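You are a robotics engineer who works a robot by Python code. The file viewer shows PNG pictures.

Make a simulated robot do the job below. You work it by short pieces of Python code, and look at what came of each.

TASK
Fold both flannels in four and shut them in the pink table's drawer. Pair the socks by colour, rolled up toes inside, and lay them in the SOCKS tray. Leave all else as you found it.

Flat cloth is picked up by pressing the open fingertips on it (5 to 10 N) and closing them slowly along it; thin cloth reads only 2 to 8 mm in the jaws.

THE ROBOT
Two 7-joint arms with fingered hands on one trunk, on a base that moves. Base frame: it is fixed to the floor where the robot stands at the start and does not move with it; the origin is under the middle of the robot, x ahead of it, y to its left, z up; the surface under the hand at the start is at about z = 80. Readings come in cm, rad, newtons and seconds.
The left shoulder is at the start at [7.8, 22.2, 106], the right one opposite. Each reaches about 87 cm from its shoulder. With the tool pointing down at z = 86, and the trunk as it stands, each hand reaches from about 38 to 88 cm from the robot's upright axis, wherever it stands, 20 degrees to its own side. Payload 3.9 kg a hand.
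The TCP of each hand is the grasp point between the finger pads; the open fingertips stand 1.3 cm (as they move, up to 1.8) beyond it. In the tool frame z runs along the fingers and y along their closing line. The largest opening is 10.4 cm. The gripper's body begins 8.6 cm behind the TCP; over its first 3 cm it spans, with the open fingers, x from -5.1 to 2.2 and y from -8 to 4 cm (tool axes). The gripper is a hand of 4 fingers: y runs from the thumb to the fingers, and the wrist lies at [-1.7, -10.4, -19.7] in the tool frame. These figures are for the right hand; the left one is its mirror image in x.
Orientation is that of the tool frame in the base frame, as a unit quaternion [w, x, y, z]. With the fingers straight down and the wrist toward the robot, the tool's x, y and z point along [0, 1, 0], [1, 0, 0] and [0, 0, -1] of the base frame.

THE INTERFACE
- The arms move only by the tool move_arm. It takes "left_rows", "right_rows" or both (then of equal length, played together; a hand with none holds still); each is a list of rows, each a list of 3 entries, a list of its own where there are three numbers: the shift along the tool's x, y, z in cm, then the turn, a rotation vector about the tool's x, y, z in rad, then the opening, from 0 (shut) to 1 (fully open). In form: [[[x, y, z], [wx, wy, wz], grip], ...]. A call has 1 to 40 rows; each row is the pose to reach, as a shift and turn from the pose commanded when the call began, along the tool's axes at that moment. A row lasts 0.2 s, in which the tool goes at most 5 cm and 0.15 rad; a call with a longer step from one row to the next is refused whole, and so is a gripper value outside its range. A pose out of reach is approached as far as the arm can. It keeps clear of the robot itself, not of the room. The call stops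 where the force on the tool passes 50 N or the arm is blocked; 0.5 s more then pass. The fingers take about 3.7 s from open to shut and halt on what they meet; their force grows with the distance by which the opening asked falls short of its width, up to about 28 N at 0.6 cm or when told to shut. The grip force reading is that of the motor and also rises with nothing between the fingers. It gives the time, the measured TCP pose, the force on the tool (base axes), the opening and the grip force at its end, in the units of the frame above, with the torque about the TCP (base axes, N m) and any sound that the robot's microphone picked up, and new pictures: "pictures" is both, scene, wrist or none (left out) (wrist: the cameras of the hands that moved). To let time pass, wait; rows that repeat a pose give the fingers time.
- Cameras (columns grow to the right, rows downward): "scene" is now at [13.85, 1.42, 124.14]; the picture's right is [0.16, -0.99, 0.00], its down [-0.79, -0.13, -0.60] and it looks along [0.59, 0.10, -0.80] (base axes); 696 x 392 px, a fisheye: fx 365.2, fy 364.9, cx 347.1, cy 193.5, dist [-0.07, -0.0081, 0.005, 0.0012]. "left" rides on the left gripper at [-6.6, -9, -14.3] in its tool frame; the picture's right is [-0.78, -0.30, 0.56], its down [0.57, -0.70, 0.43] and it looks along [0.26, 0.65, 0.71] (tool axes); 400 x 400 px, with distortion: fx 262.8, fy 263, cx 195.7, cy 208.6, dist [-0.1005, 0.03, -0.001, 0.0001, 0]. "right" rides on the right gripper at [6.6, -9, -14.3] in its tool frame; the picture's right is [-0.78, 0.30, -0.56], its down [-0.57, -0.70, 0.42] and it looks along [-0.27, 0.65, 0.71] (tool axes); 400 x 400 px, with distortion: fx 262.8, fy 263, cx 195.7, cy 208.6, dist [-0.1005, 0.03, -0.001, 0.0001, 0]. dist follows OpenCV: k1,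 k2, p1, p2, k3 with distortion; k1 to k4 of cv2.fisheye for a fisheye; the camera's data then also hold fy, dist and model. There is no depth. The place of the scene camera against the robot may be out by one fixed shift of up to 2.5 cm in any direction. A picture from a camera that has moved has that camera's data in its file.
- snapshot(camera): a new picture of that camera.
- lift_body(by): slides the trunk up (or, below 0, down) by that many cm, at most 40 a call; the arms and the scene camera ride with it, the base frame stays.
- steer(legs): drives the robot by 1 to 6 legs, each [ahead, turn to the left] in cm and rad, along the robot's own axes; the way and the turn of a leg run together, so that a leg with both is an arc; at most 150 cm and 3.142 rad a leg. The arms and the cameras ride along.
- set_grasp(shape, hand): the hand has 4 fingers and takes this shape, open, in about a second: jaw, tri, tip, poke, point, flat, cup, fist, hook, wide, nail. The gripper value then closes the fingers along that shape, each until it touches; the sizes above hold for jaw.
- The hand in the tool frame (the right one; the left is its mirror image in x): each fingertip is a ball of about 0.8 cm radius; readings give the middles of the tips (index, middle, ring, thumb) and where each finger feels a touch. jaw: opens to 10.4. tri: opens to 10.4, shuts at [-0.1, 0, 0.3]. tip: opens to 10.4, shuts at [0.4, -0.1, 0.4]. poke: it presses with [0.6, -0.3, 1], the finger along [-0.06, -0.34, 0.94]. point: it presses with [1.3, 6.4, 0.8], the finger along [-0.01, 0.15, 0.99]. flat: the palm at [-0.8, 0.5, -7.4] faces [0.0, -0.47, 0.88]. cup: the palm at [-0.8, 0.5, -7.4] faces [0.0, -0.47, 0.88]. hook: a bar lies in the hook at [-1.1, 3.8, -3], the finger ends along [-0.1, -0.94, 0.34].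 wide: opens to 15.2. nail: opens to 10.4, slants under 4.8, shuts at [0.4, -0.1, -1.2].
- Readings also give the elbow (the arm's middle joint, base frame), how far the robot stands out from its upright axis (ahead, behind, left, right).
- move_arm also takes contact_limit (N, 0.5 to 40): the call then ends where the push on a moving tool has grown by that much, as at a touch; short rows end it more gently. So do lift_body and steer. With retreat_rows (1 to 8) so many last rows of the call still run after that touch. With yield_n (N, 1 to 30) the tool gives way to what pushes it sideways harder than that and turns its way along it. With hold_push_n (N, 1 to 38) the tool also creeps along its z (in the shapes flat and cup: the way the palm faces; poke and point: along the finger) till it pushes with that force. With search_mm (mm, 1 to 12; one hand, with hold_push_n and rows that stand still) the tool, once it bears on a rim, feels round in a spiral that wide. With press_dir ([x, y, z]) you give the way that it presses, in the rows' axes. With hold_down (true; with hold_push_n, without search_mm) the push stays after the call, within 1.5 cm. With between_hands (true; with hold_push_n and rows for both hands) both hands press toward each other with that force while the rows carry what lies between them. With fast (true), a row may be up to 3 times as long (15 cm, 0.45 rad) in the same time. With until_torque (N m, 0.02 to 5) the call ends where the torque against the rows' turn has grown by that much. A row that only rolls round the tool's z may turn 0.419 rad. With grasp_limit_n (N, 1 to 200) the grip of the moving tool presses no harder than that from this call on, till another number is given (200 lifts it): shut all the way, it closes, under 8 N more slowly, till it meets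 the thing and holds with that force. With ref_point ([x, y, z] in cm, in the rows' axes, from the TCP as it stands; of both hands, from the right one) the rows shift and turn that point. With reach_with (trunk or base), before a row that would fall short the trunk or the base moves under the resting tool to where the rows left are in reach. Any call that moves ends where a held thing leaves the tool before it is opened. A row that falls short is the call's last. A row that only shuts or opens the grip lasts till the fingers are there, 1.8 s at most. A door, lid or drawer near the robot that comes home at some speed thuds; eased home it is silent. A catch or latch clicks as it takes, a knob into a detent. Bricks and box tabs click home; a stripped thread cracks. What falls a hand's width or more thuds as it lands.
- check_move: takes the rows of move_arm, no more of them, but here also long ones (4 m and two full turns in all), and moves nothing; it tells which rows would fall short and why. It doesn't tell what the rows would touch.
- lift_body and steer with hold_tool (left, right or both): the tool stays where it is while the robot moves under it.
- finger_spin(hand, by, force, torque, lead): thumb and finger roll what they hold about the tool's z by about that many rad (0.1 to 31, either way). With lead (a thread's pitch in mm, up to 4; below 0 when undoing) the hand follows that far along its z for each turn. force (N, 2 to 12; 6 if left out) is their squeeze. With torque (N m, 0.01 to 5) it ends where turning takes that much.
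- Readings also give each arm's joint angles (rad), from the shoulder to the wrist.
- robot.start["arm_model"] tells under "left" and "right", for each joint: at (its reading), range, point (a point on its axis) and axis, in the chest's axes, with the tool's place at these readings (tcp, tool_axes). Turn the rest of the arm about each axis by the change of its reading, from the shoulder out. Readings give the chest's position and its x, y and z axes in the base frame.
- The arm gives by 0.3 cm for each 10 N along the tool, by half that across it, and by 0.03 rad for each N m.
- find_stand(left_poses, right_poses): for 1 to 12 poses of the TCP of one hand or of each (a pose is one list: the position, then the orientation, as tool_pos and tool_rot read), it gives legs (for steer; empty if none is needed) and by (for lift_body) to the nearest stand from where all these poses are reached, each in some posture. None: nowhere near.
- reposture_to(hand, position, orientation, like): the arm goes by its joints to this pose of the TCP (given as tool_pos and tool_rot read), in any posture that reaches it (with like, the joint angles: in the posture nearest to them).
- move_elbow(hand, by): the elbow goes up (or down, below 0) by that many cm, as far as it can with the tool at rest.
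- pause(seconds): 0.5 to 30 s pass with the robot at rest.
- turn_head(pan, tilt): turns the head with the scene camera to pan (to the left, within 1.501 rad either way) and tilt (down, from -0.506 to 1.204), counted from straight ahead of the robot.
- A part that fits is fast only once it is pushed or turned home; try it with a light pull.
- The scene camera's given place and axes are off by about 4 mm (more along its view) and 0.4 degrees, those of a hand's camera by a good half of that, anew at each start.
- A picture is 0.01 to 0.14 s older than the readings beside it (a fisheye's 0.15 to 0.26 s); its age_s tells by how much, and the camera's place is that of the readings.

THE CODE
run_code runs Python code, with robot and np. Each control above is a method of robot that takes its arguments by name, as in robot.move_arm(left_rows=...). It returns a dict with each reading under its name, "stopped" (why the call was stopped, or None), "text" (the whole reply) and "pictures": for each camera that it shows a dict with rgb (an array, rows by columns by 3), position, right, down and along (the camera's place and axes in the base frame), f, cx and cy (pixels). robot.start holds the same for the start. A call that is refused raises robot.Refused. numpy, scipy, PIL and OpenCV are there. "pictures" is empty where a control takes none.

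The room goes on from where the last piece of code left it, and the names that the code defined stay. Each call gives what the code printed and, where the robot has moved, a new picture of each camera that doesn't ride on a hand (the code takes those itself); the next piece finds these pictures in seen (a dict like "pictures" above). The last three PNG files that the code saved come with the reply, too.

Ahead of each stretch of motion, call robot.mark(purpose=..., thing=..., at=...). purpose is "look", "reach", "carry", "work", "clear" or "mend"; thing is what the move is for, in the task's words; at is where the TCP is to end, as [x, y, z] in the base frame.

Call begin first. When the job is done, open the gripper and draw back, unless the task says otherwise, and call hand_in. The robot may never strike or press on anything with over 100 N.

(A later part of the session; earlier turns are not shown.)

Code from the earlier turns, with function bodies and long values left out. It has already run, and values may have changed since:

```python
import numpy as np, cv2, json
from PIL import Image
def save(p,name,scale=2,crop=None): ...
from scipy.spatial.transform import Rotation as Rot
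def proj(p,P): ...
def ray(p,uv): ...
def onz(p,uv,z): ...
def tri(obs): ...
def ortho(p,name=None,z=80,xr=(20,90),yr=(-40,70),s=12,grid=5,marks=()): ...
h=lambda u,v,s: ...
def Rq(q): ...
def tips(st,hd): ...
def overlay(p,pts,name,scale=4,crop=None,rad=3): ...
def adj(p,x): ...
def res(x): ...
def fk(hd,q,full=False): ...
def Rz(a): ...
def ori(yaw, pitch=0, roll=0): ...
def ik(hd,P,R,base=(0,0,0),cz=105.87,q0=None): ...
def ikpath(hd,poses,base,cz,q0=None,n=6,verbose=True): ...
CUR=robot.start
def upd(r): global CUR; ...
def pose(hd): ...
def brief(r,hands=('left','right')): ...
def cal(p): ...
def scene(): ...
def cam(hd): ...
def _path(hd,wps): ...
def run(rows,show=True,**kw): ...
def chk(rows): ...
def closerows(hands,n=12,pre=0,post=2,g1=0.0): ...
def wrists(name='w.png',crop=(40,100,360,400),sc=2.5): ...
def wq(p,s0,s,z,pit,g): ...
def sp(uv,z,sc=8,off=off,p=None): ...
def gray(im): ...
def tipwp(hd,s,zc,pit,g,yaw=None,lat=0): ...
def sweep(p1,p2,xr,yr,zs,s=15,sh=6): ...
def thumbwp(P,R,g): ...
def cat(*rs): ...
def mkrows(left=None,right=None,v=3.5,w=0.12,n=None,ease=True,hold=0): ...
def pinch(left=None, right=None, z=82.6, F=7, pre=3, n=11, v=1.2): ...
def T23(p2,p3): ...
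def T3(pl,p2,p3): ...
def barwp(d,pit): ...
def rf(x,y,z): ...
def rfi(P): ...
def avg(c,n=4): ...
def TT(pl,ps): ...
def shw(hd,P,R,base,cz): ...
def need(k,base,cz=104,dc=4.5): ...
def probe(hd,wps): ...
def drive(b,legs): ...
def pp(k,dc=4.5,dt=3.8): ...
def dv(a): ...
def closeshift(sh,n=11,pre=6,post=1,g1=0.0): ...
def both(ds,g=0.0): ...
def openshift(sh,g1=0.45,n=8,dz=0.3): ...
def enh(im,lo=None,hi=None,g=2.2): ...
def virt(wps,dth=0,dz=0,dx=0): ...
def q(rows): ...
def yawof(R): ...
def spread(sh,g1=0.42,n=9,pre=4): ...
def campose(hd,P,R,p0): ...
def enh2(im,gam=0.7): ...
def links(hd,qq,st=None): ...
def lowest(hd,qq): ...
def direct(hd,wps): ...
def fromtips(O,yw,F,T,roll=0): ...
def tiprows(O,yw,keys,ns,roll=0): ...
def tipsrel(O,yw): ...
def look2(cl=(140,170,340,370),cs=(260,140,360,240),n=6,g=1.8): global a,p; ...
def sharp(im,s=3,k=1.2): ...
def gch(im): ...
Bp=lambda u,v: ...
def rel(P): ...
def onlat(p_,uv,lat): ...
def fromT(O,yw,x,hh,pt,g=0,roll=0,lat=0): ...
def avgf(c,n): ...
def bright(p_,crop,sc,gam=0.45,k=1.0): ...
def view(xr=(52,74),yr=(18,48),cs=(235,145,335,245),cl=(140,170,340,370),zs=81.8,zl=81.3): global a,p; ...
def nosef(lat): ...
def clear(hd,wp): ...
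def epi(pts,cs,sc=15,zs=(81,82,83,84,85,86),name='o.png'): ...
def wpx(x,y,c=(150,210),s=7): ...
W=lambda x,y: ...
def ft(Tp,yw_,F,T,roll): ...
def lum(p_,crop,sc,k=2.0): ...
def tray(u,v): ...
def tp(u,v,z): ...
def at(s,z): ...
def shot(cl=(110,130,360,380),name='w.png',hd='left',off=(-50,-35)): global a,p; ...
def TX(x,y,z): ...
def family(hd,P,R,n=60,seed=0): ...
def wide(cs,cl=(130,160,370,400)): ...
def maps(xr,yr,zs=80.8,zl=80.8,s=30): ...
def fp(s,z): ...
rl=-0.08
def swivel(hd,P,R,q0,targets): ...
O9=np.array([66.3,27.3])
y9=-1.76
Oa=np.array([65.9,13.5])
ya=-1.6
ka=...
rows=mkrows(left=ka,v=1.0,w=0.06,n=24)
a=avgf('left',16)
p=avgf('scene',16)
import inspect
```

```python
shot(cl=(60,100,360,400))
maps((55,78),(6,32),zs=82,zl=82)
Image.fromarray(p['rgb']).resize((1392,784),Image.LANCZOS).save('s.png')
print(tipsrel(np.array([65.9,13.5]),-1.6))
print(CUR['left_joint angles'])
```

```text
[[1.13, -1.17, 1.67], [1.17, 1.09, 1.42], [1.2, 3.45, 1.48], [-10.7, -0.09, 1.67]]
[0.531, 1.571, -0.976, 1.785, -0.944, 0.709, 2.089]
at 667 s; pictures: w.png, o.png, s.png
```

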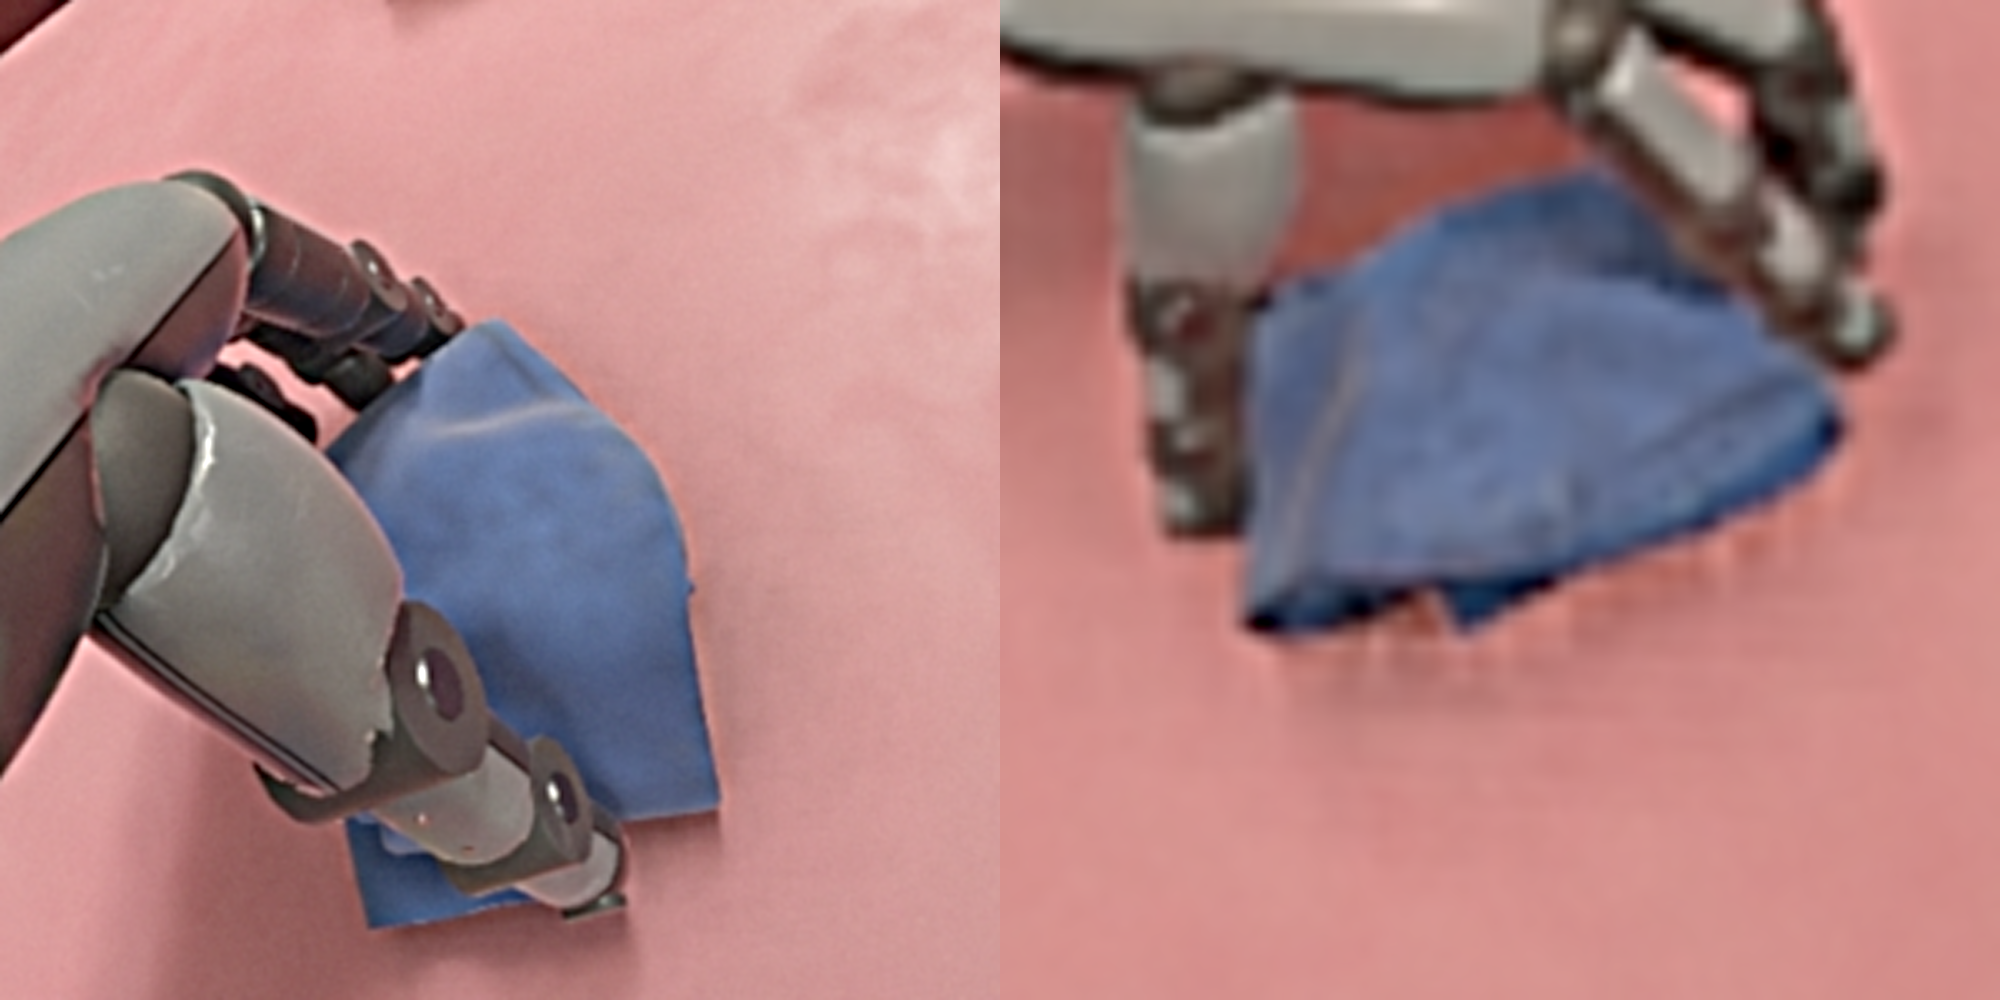

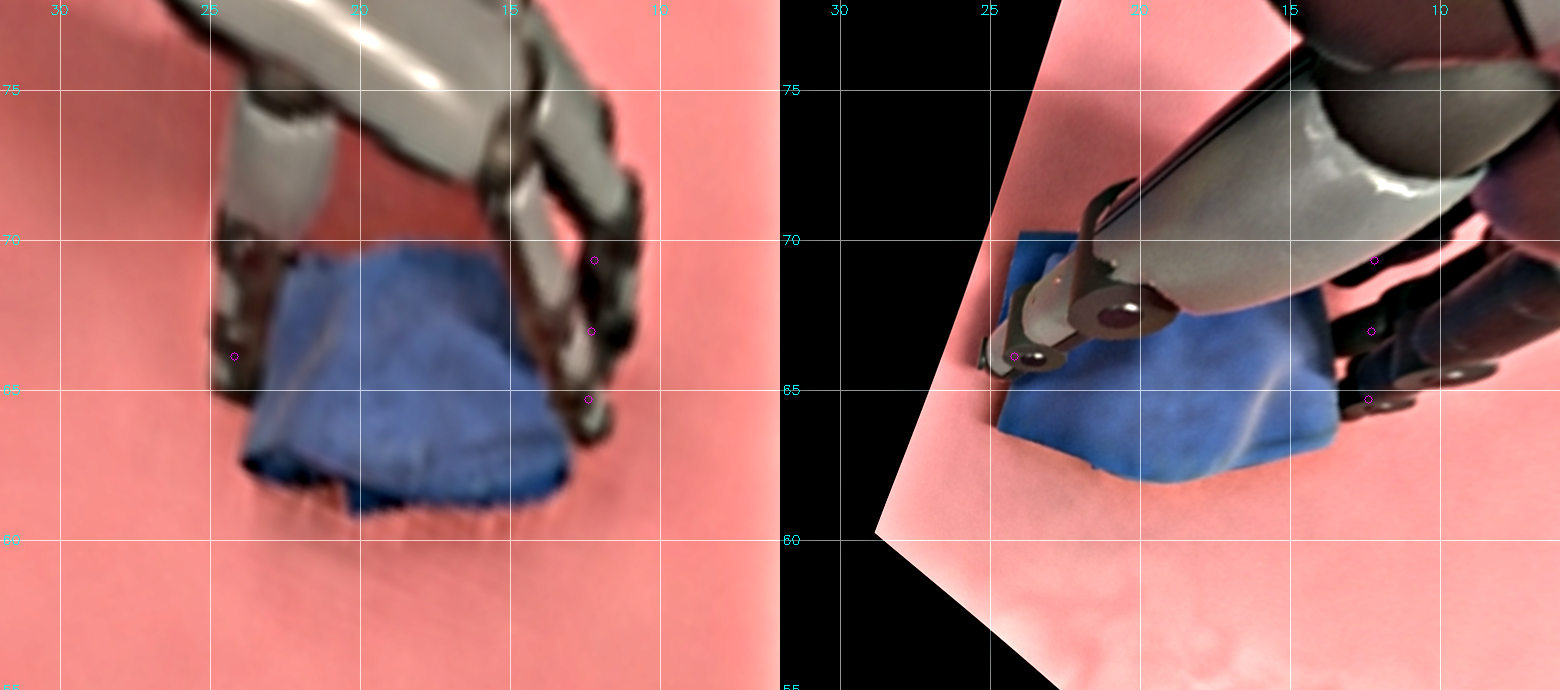

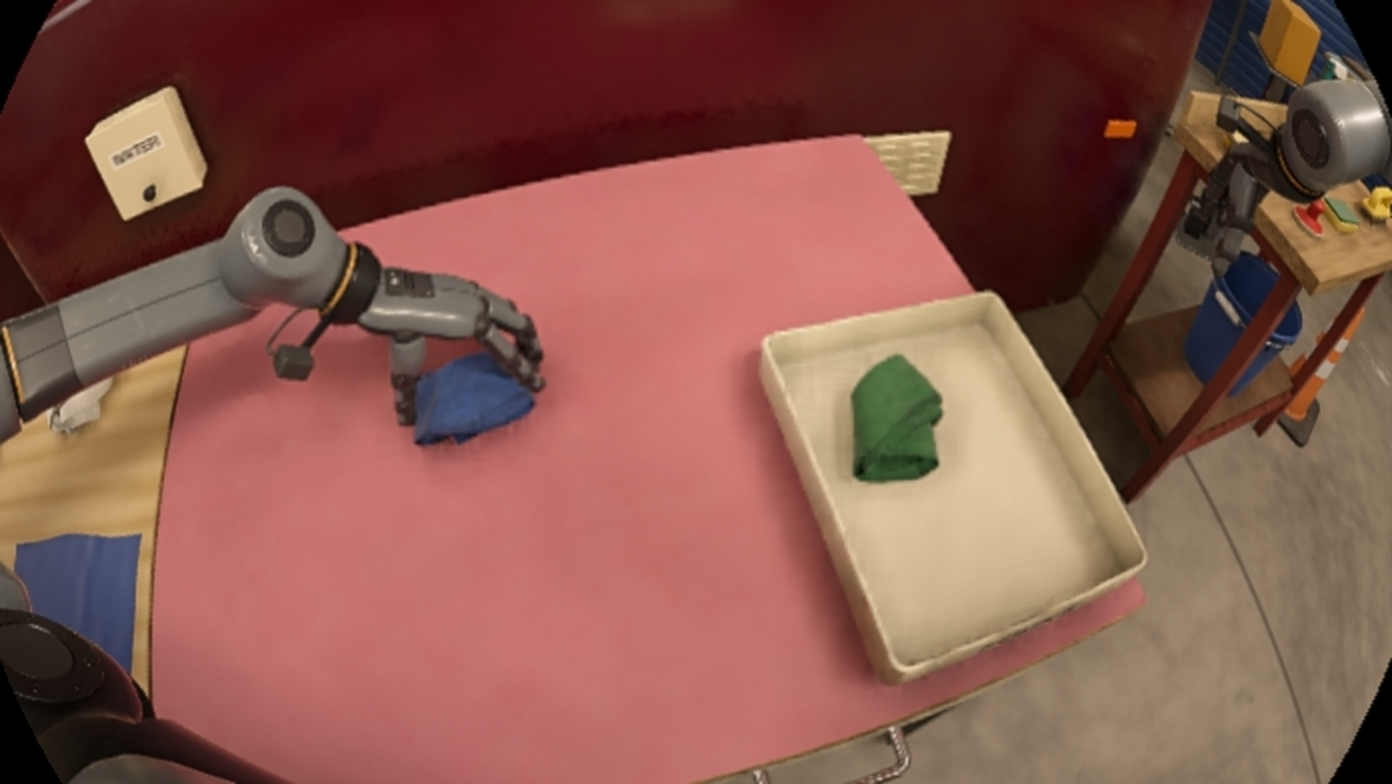

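```python
Oa=np.array([65.9,13.5]); ya=-1.6
keys=[((1.15,1.5),(-10.7,1.67)),((1.4,1.5),(-8.8,1.55)),((1.9,1.5),(-6.4,1.45))]
wp=tiprows(Oa,ya,keys,[4,6],rl); wp+= [wp[-1]]*2
print(clear('left',[wp[0],wp[4],wp[-1]]))
rows=direct('left',wp); print(q(rows))
robot.mark(purpose='work',thing='blue socks (snug up the roll)',at=[float(x) for x in wp[-1][0]])
r=run(rows)
print(tipsrel(Oa,ya))
shot(cl=(60,100,360,400)); maps((55,78),(6,32),zs=82,zl=82)
```

```text
[66.1 18.  82.1] [ 0.55  1.58 -0.99  1.79 -0.98  0.72  2.13] 0.0 0.0 margin 0.72 low 13.5 elbow z 113.7
[66.  17.  82.1] [ 0.57  1.55 -0.99  1.78 -1.    0.72  2.15] 0.0 0.0 margin 0.73 low 13.4 elbow z 113.1
[66.  15.8 82.1] [ 0.6   1.52 -1.    1.77 -1.02  0.71  2.18] 0.0 0.0 margin 0.74 low 13.2 elbow z 112.5
13.2
OK
t 671.8 stopped: None base [12.26, 22.6, -0.598] chest z 113.33
  left [66.01, 15.79, 82.12] yaw -1.61 z [-0.08 -0.   -1.  ] F [-0.7, 0.2, -0.1] gap 5.43 gf 4.1 q [0.609, 1.503, -1.004, 1.758, -1.03, 0.73, 2.182]
   left_mean force [-0.67, 0.11, -0.18]
   right_mean force [0.04, 0.39, 0.16]
   left joints allow a turn about the tool's z of [5.585, -0.349]
[[1.08, -0.93, 1.67], [1.54, 1.04, 1.61], [1.32, 3.36, 1.66], [-5.55, -0.09, 1.64]]
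at 673 s; pictures: scene, w.png, o.png
```

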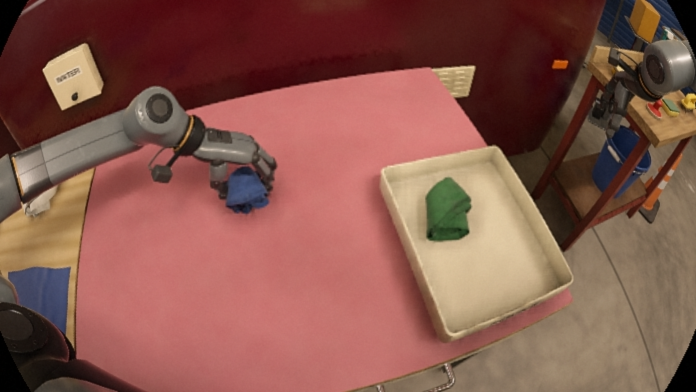

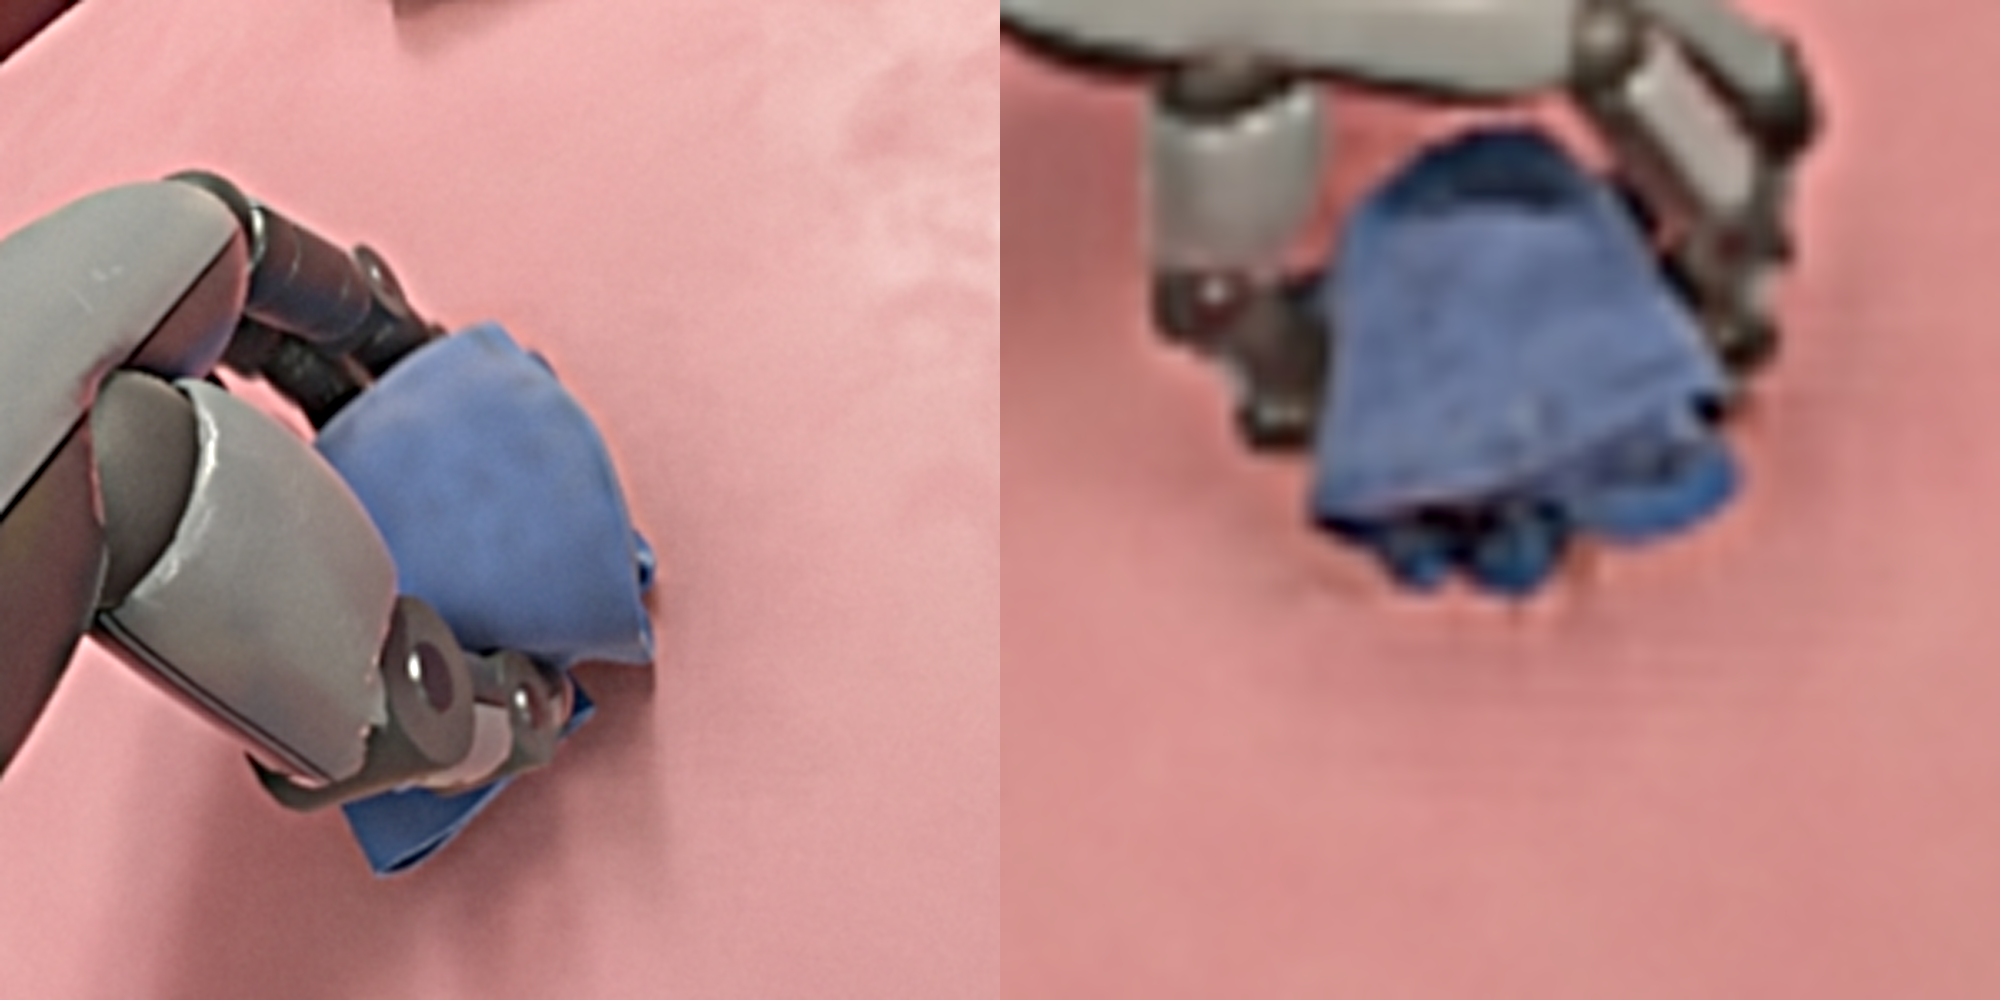

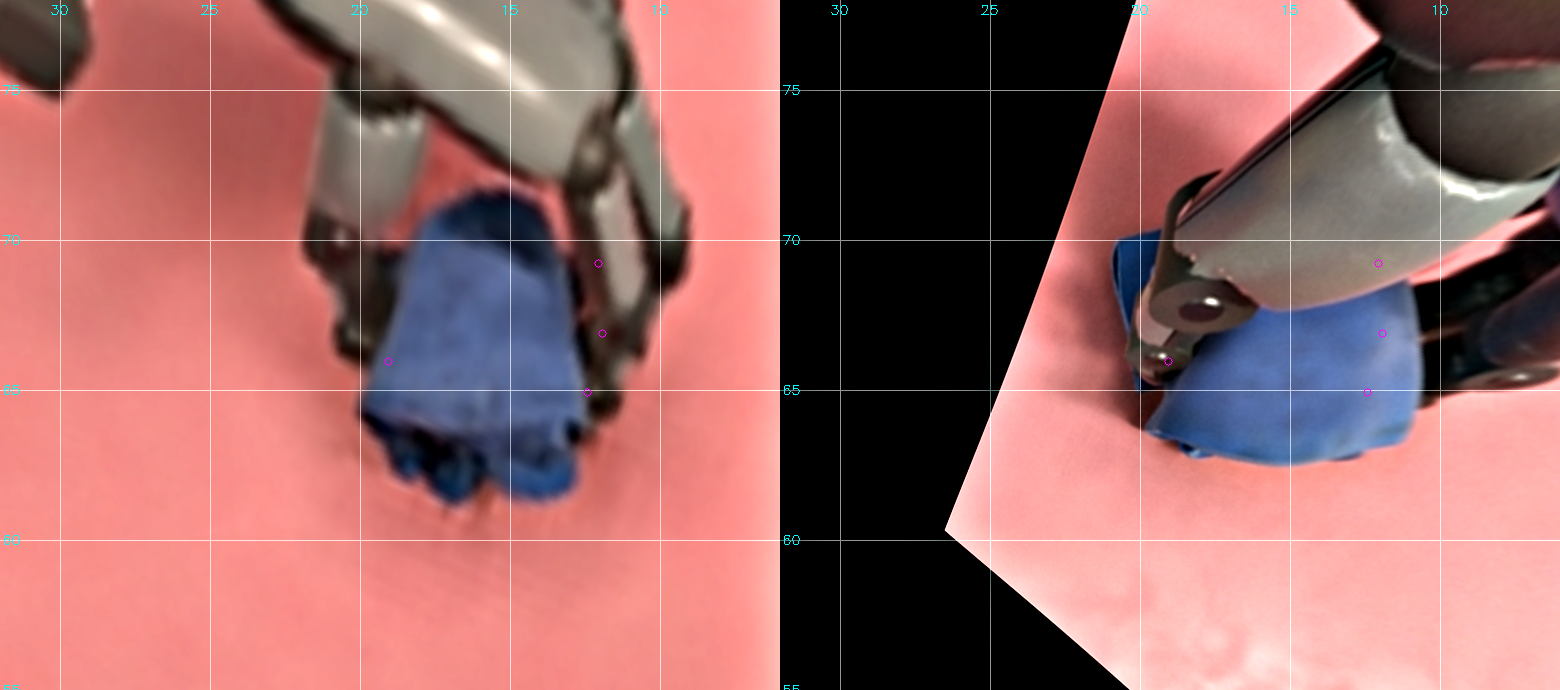

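```python
keys=[((1.9,1.5),(-6.4,1.5)),((1.8,1.5),(-8.2,2.0)),((1.8,1.4),(-8.9,4.0)),((2.0,1.25),(-7.8,6.8))]
wp=tiprows(Oa,ya,keys,[4,3,4],rl); wp+= [wp[-1]]*1
print(clear('left',[wp[0],wp[4],wp[7],wp[-1]]))
rows=direct('left',wp); print(q(rows)); print([w[2] for w in wp])
robot.mark(purpose='reach',thing='blue socks',at=[float(x) for x in wp[-1][0]])
r=run(rows)
print(tipsrel(Oa,ya))
shot(cl=(60,100,360,400)); maps((55,78),(6,32),zs=82,zl=82)
```

```text
[66.  16.  82.1] [ 0.61  1.52 -1.01  1.77 -1.04  0.73  2.2 ] 0.0 0.0 margin 0.74 low 13.7 elbow z 112.7
[66.  16.8 82.6] [ 0.7   1.52 -1.05  1.77 -1.15  0.82  2.34] 0.01 0.0 margin 0.66 low 16.0 elbow z 113.5
[66.  16.8 83.6] [ 0.87  1.45 -1.11  1.73 -1.34  1.03  2.55] 0.0 0.0 margin 0.45 low 19.6 elbow z 113.6
[66.  16.2 84.6] [ 1.02  1.32 -1.17  1.66 -1.48  1.26  2.71] 0.0 0.0 margin 0.3 low 22.1 elbow z 113.4
13.7
OK
[np.float64(0.68), np.float64(0.721), np.float64(0.763), np.float64(0.804), np.float64(0.832), np.float64(0.864), np.float64(0.9), np.float64(0.898), np.float64(0.902), np.float64(0.911), np.float64(0.924), np.float64(0.924)]
t 675.6 stopped: None base [12.26, 22.6, -0.598] chest z 113.33
  left [65.98, 16.14, 84.58] yaw -1.56 z [-0.07  0.49 -0.87] F [-0.7, 0.2, -0.7] gap 9.48 gf 0.0 q [1.028, 1.304, -1.173, 1.648, -1.485, 1.269, 2.712]
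   left joints allow a turn about the tool's z of [5.76, -0.175]
[[1.94, -1.22, 1.39], [1.91, 1.1, 1.28], [2.12, 3.4, 1.4], [-7.69, -0.01, 6.93]]
at 676 s; pictures: scene, w.png, o.png
```

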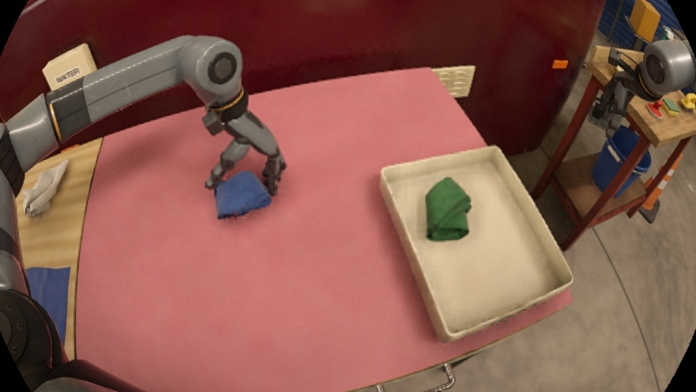

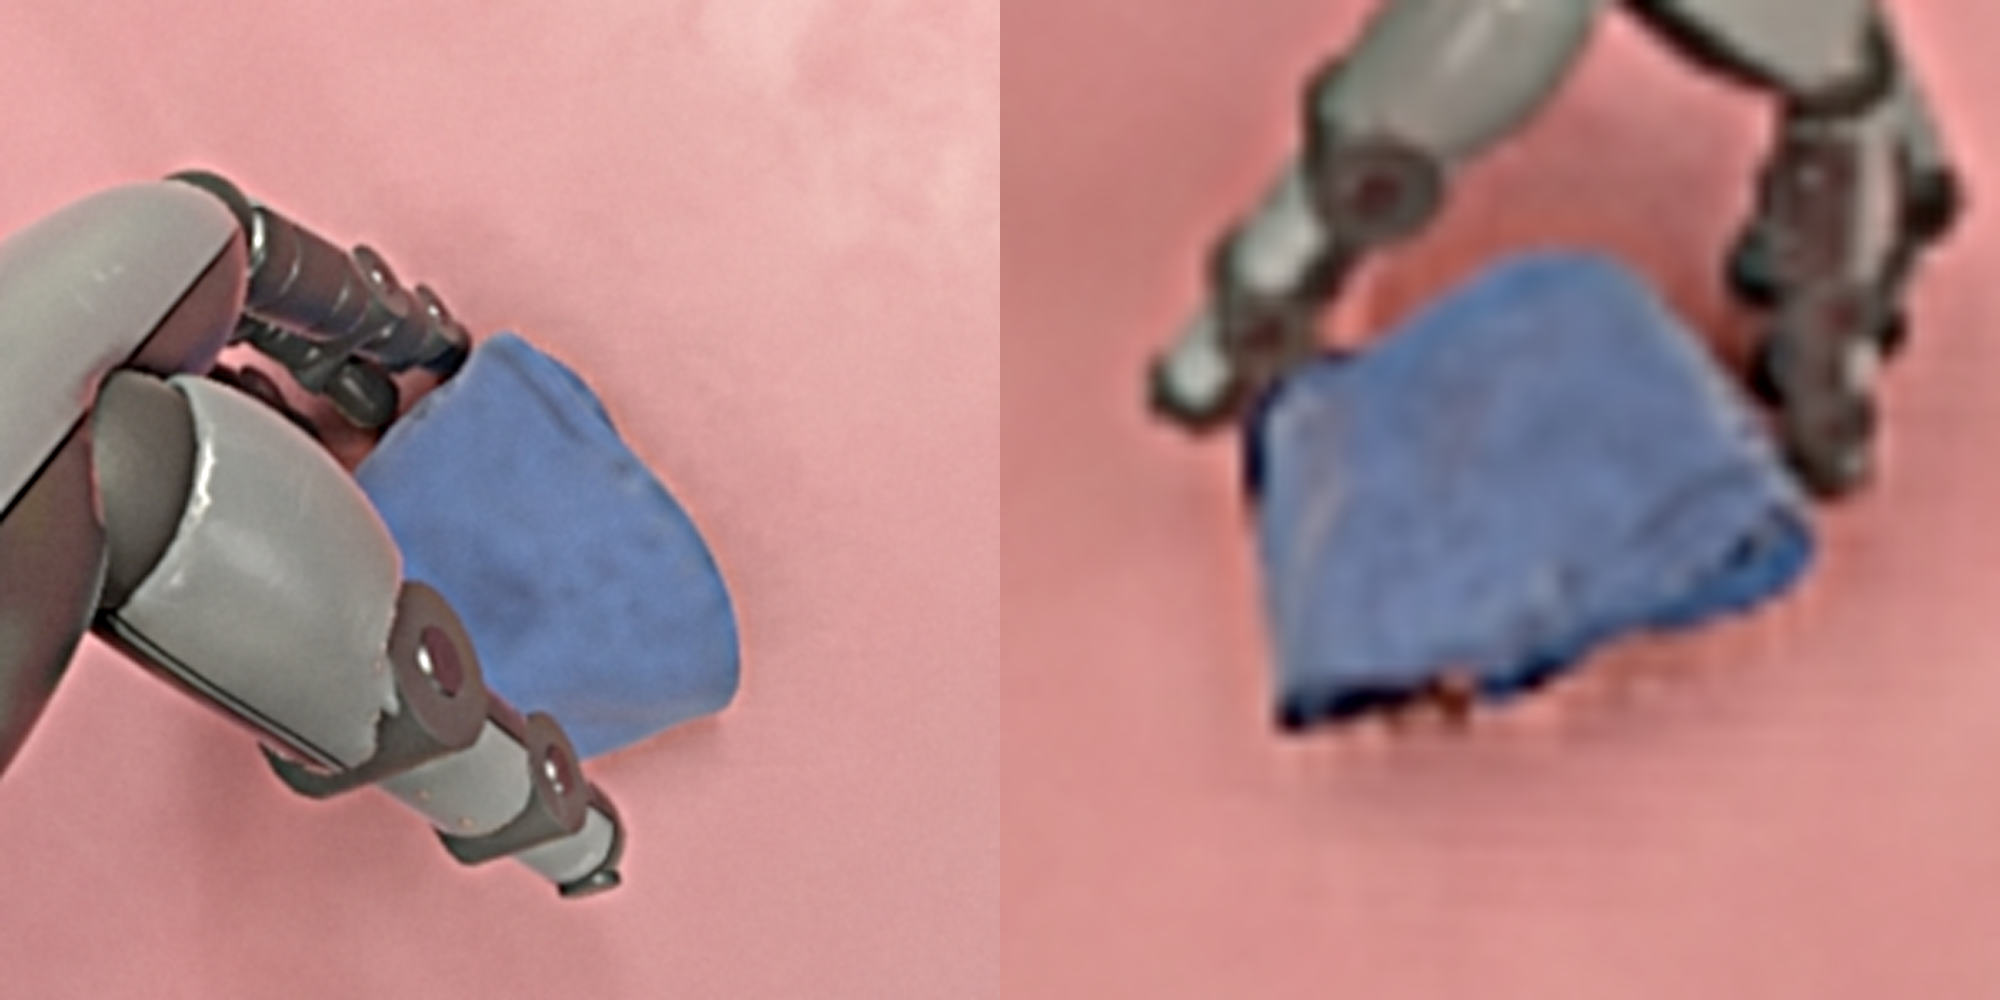

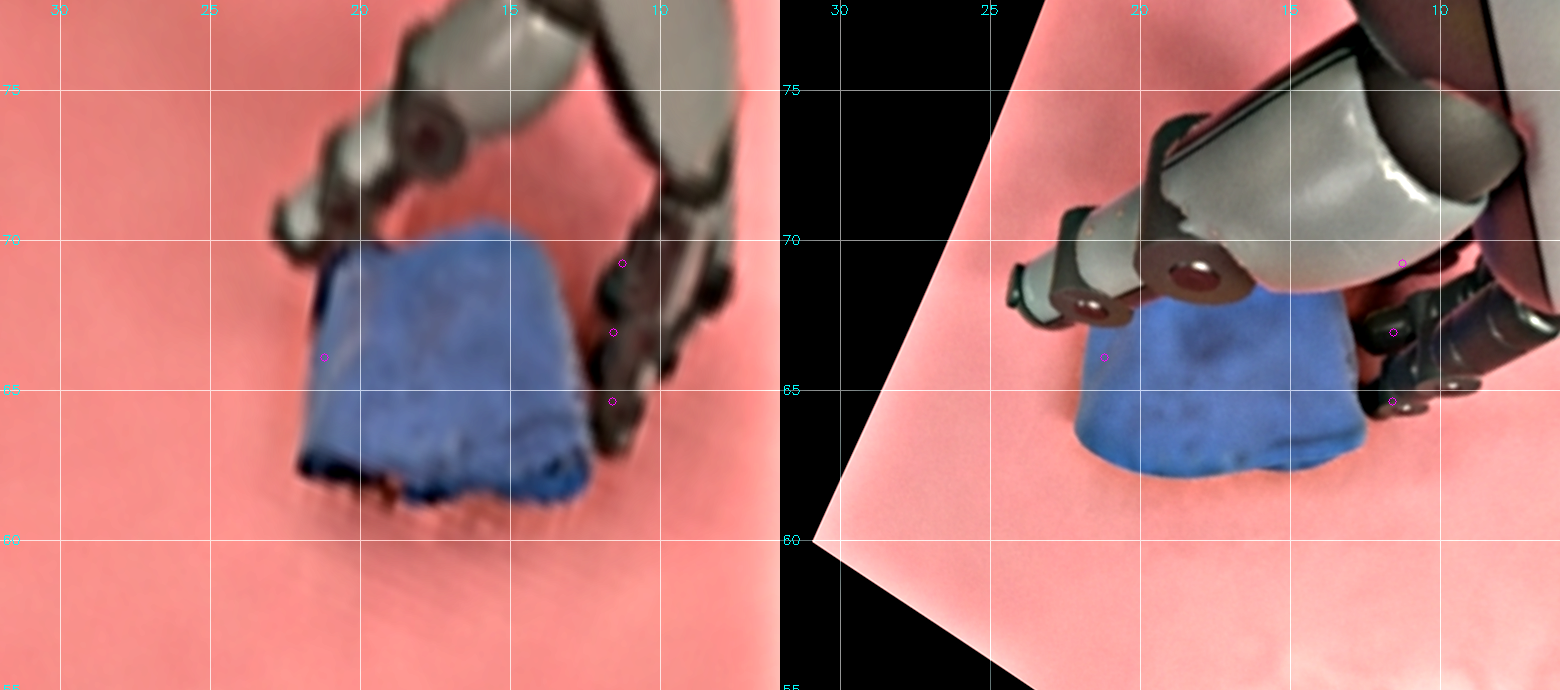

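```python
Ob=np.array([65.9,13.1]); yb=-1.58
lift=(np.array([65.5,15.5,92]),ori(-1.62,-0.62,rl))
for yw in (-1.75,-1.85,-1.95,-2.05):
    print('yaw',yw)
    A=tray(8,6.5); B=A+5*dv(yw)
    wp=[(lift[0],lift[1],0),(np.array([55,6,96]),ori((yw-1.6)/2,-0.6,rl),0),(np.array([*(A+[3,3]),96]),ori(yw,-0.6,rl),0),(np.array([*A,89.5]),ori(yw,-0.6,rl),0),(np.array([*B,83.5]),ori(yw,-0.7,rl),0),(np.array([*B,86.5]),ori(yw,-0.4,rl),0)]
    clear('left',wp)
    print(q(direct('left',wp)))
p=avgf('scene',10)
im=ortho(p,None,z=85.7,xr=(20,66),yr=(-34,6),s=22,marks=np.array([[*tray(u,v),85.7] for u in (0,27.8) for v in (0,22)]))
im2=ortho(p,None,z=81.5,xr=(20,66),yr=(-34,6),s=22,marks=np.array([[*tray(u,v),81.5] for u in (0,5,10,15,20,25,27.8) for v in (0,5,10,15,22)]))
Image.fromarray(np.hstack([im,im2])).save('o.png')
```

```text
yaw -1.75
[65.5 15.5 92. ] [ 1.18  1.29 -1.15  1.65 -1.46  1.5   2.77] 0.02 0.0 margin 0.24 low 29.7 elbow z 115.8
[55  6 96] [ 1.88  1.09 -1.84  1.75 -1.1   1.22  2.97] 0.01 0.0 margin 0.03 low 33.7 elbow z 127.2
[39.7 -6.1 96. ] [ 2.34  0.46 -2.18  1.64 -0.51  0.91  2.97] 0.0 0.0 margin 0.03 low 33.7 elbow z 135.5
[36.7 -9.1 89.5] [ 2.29  0.24 -2.23  1.53 -0.42  0.79  2.97] 0.02 0.0 margin 0.03 low 27.2 elbow z 132.2
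[ 35.8 -14.   83.5] [ 2.12 -0.06 -2.29  1.12 -0.35  0.96  2.94] 0.0 0.0 margin 0.06 low 21.0 elbow z 124.2
[ 35.8 -14.   86.5] [ 2.2   0.2  -2.21  1.49 -0.44  0.57  2.96] 0.0 0.0 margin 0.04 low 24.0 elbow z 129.7
left hand would fall short: row 5 (row 5: the arm would meet the robot's body; short by 3.7 cm and 0.052 rad
yaw -1.85
[65.5 15.5 92. ] [ 1.18  1.29 -1.15  1.65 -1.46  1.5   2.77] 0.02 0.0 margin 0.24 low 29.7 elbow z 115.8
[55  6 96] [ 1.72  1.1  -1.63  1.74 -1.21  1.32  2.97] 0.0 0.0 margin 0.03 low 33.7 elbow z 124.1
[39.7 -6.1 96. ] [ 2.25  0.5  -2.06  1.61 -0.66  0.98  2.97] 0.0 0.0 margin 0.03 low 33.7 elbow z 133.6
[36.7 -9.1 89.5] [ 2.21  0.27 -2.13  1.5  -0.58  0.85  2.97] 0.02 0.0 margin 0.03 low 27.2 elbow z 130.7
[ 35.3 -13.9  83.5] [ 2.06 -0.04 -2.19  1.09 -0.51  1.    2.93] 0.0 0.0 margin 0.07 low 21.0 elbow z 123.1
[ 35.3 -13.9  86.5] [ 2.12  0.23 -2.12  1.45 -0.6   0.64  2.96] 0.0 0.0 margin 0.04 low 24.0 elbow z 128.0
OK
yaw -1.95
[65.5 15.5 92. ] [ 1.18  1.29 -1.15  1.65 -1.46  1.5   2.77] 0.02 0.0 margin 0.24 low 29.7 elbow z 115.8
[55  6 96] [ 1.48  1.06 -1.33  1.73 -1.36  1.48  2.97] 0.01 0.0 margin 0.03 low 33.7 elbow z 119.1
[39.7 -6.1 96. ] [ 2.13  0.52 -1.92  1.58 -0.82  1.07  2.97] 0.0 0.0 margin 0.03 low 33.7 elbow z 131.2
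[36.7 -9.1 89.5] [ 2.11  0.3  -2.01  1.47 -0.75  0.94  2.97] 0.01 0.0 margin 0.03 low 27.2 elbow z 128.6
[ 34.8 -13.7  83.5] [ 1.98 -0.02 -2.07  1.07 -0.7   1.06  2.93] 0.0 0.0 margin 0.08 low 21.0 elbow z 121.6
[ 34.8 -13.7  86.5] [ 2.02  0.26 -2.    1.42 -0.78  0.73  2.96] 0.0 0.0 margin 0.04 low 24.0 elbow z 125.8
OK
yaw -2.05
[65.5 15.5 92. ] [ 1.18  1.29 -1.15  1.65 -1.46  1.5   2.77] 0.02 0.0 margin 0.24 low 29.7 elbow z 115.8
[55  6 96] [ 1.34  1.02 -1.15  1.72 -1.46  1.58  2.94] 0.0 0.0 margin 0.06 low 33.7 elbow z 115.9
[39.7 -6.1 96. ] [ 1.96  0.54 -1.72  1.55 -1.02  1.21  2.97] 0.0 0.0 margin 0.03 low 33.7 elbow z 127.3
[36.7 -9.1 89.5] [ 1.97  0.33 -1.86  1.44 -0.96  1.05  2.97] 0.01 0.001 margin 0.03 low 27.2 elbow z 125.6
[ 34.4 -13.5  83.5] [ 1.88  0.   -1.92  1.05 -0.92  1.14  2.92] 0.0 0.0 margin 0.08 low 21.0 elbow z 119.5
[ 34.4 -13.5  86.5] [ 1.88  0.28 -1.84  1.39 -0.99  0.85  2.96] 0.0 0.0 margin 0.05 low 24.0 elbow z 122.7
OK
at 676 s; pictures: scene, o.png
```

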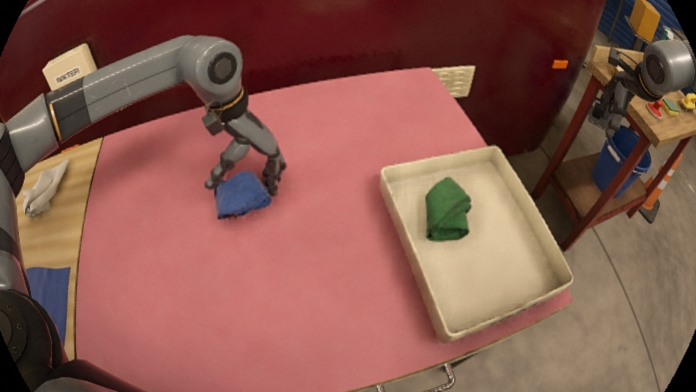

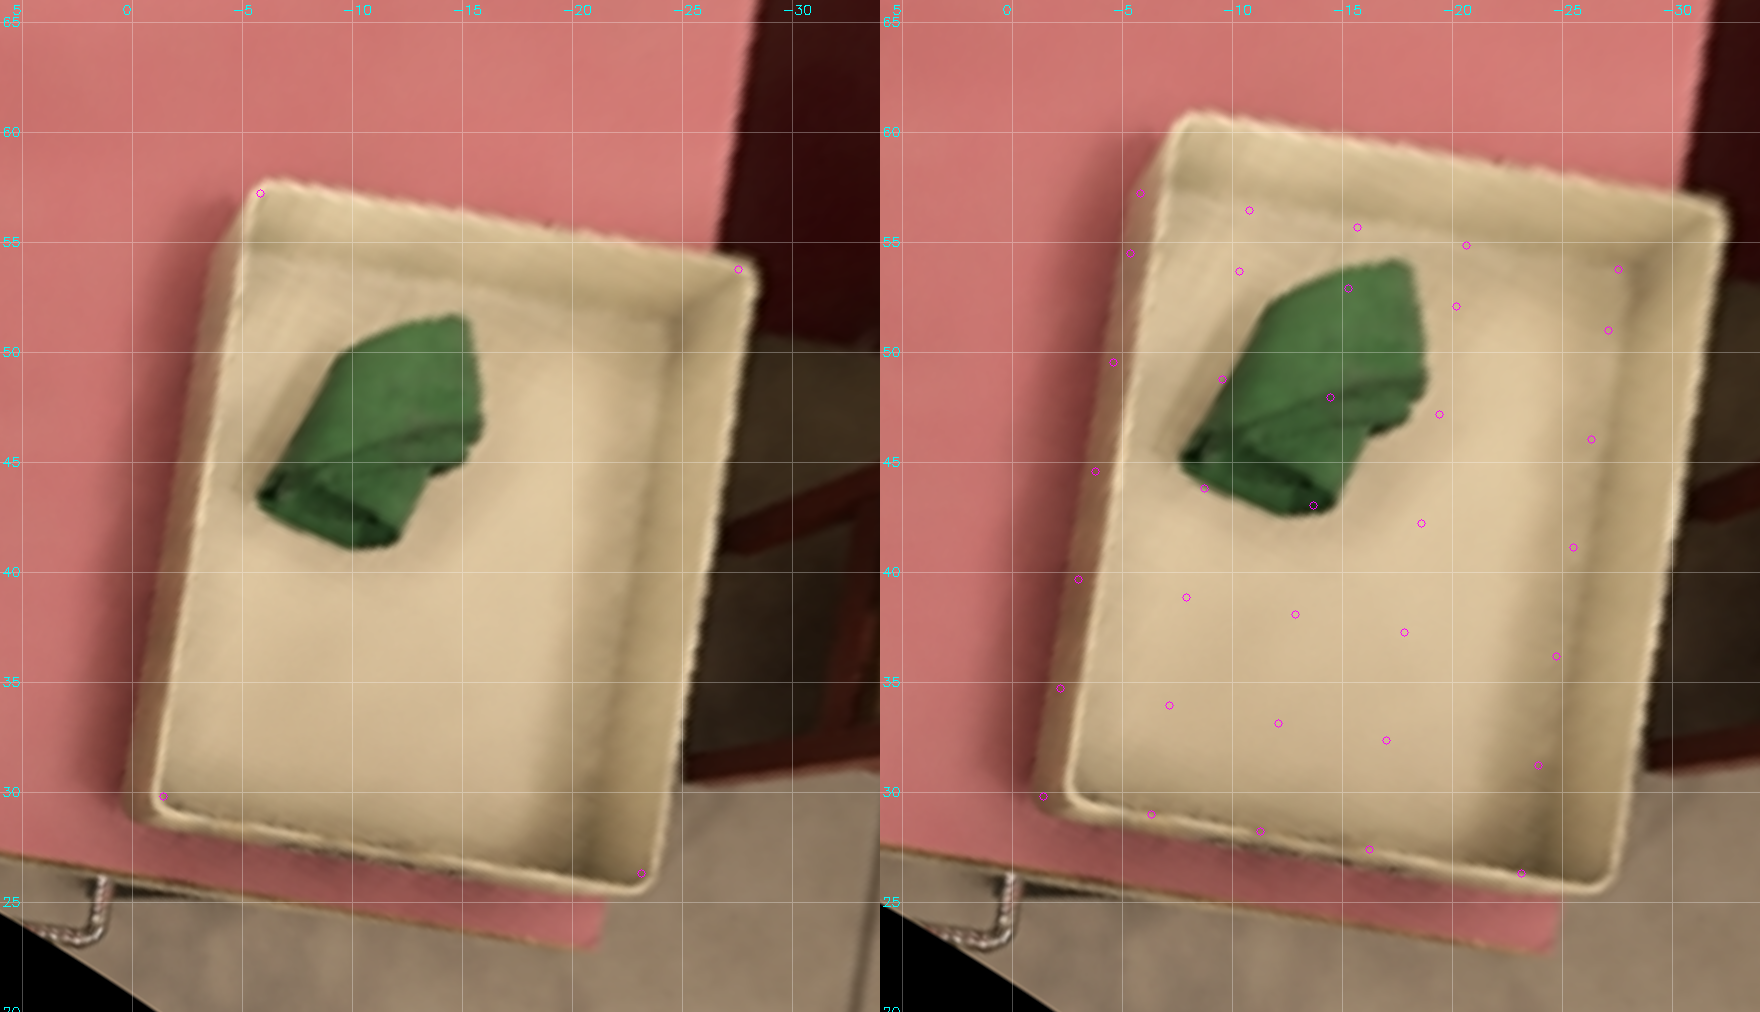

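```python
t0=np.array(tipsrel(Ob,yb)); F0=(t0[:3,0].mean(),1.28); T0_=(t0[3,0],6.85); print(F0,T0_)
keys=[(F0,T0_),((1.7,1.15),(-5.2,6.6)),((1.5,1.05),(-3.9,5.5)),((1.2,1.05),(-3.6,4.4)),((0.8,1.05),(-3.55,3.6)),((0.35,1.05),(-3.55,3.2)),((-0.1,1.05),(-3.6,3.0)),((-0.6,1.1),(-3.6,2.9)),((-1.2,1.15),(-3.7,2.9)),((-1.9,1.4),(-3.9,3.1)),((-2.5,1.95),(-3.95,3.3))]
wp=tiprows(Ob,yb,keys,[3,3,2,2,2,2,2,2,2,2],rl)
wp+= [(wp[-1][0],wp[-1][1],0)]*3
clear('left',wp[2::3])
rows=direct('left',wp); print(q(rows)); print([float(w[2]) for w in wp])
R_=Rot.from_rotvec([[0,0,0]]+[x[1] for x in rows['left_rows']]); print((R_[1:]*R_[:-1].inv()).magnitude().round(2))
```

```text
(np.float64(1.6133333333333333), 1.28) (np.float64(-8.09), 6.85)
[65.9 14.6 84.4] [ 1.12  1.17 -1.23  1.55 -1.56  1.42  2.8 ] 0.01 0.0 margin 0.2 low 22.0 elbow z 112.6
[65.9 14.1 83.8] [ 1.13  1.13 -1.25  1.52 -1.57  1.43  2.81] 0.0 0.0 margin 0.19 low 21.4 elbow z 112.2
[65.9 14.2 83. ] [ 1.06  1.21 -1.21  1.58 -1.54  1.31  2.77] 0.01 0.0 margin 0.23 low 20.7 elbow z 112.1
[65.9 14.5 82.7] [ 1.01  1.25 -1.18  1.61 -1.51  1.23  2.74] 0.0 0.0 margin 0.26 low 20.2 elbow z 112.1
[65.9 14.9 82.5] [ 1.02  1.25 -1.19  1.61 -1.52  1.25  2.74] 0.0 0.0 margin 0.26 low 20.2 elbow z 112.1
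[66.  15.3 82.5] [ 1.06  1.21 -1.22  1.58 -1.55  1.33  2.77] 0.0 0.0 margin 0.23 low 20.2 elbow z 112.1
[66.  15.9 82.9] [ 1.11  1.16 -1.26  1.53 -1.59  1.43  2.8 ] 0.0 0.0 margin 0.2 low 20.4 elbow z 112.2
[66.  16.1 83.1] [ 1.12  1.15 -1.27  1.52 -1.59  1.46  2.81] 0.0 0.0 margin 0.19 low 20.5 elbow z 112.3
OK
[0.838, 0.761, 0.687, 0.629, 0.572, 0.514, 0.459, 0.404, 0.365, 0.326, 0.298, 0.27, 0.248, 0.227, 0.202, 0.178, 0.156, 0.135, 0.114, 0.094, 0.063, 0.032, 0.0, 0.0, 0.0]
[0.05 0.05 0.06 0.01 0.01 0.01 0.04 0.04 0.04 0.04 0.01 0.01 0.   0.
 0.02 0.02 0.03 0.04 0.04 0.05 0.02 0.03 0.   0.   0.  ]
at 676 s; pictures: scene
```

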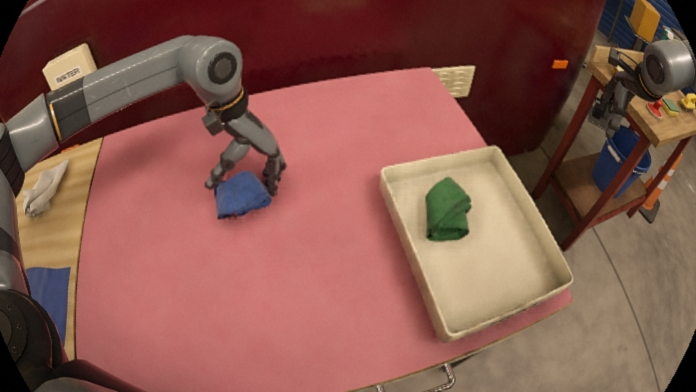

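```python
wp=tiprows(Ob,yb,keys[:7],[5,4,2,2,2,2],rl)
rows=direct('left',wp)
robot.mark(purpose='reach',thing='blue socks',at=[float(x) for x in wp[-1][0]])
r=run(rows,grasp_limit_n=8)
print(tipsrel(Ob,yb))
shot(cl=(60,100,360,400)); maps((55,78),(6,32),zs=82,zl=82)
```

```text
t 679.5 stopped: None base [12.26, 22.6, -0.598] chest z 113.33
  left [65.98, 14.72, 82.54] yaw -1.54 z [-0.07  0.48 -0.87] F [-0.7, 0.0, -0.1] gap 2.07 gf 3.3 q [1.011, 1.248, -1.18, 1.607, -1.515, 1.234, 2.735]
   left joints allow a turn about the tool's z of [5.76, -0.175]
[[-0.6, -0.69, 1.5], [-0.44, 1.16, 1.23], [-0.65, 3.22, 1.51], [-2.84, -0.07, 2.87]]
at 680 s; pictures: scene, w.png, o.png
```

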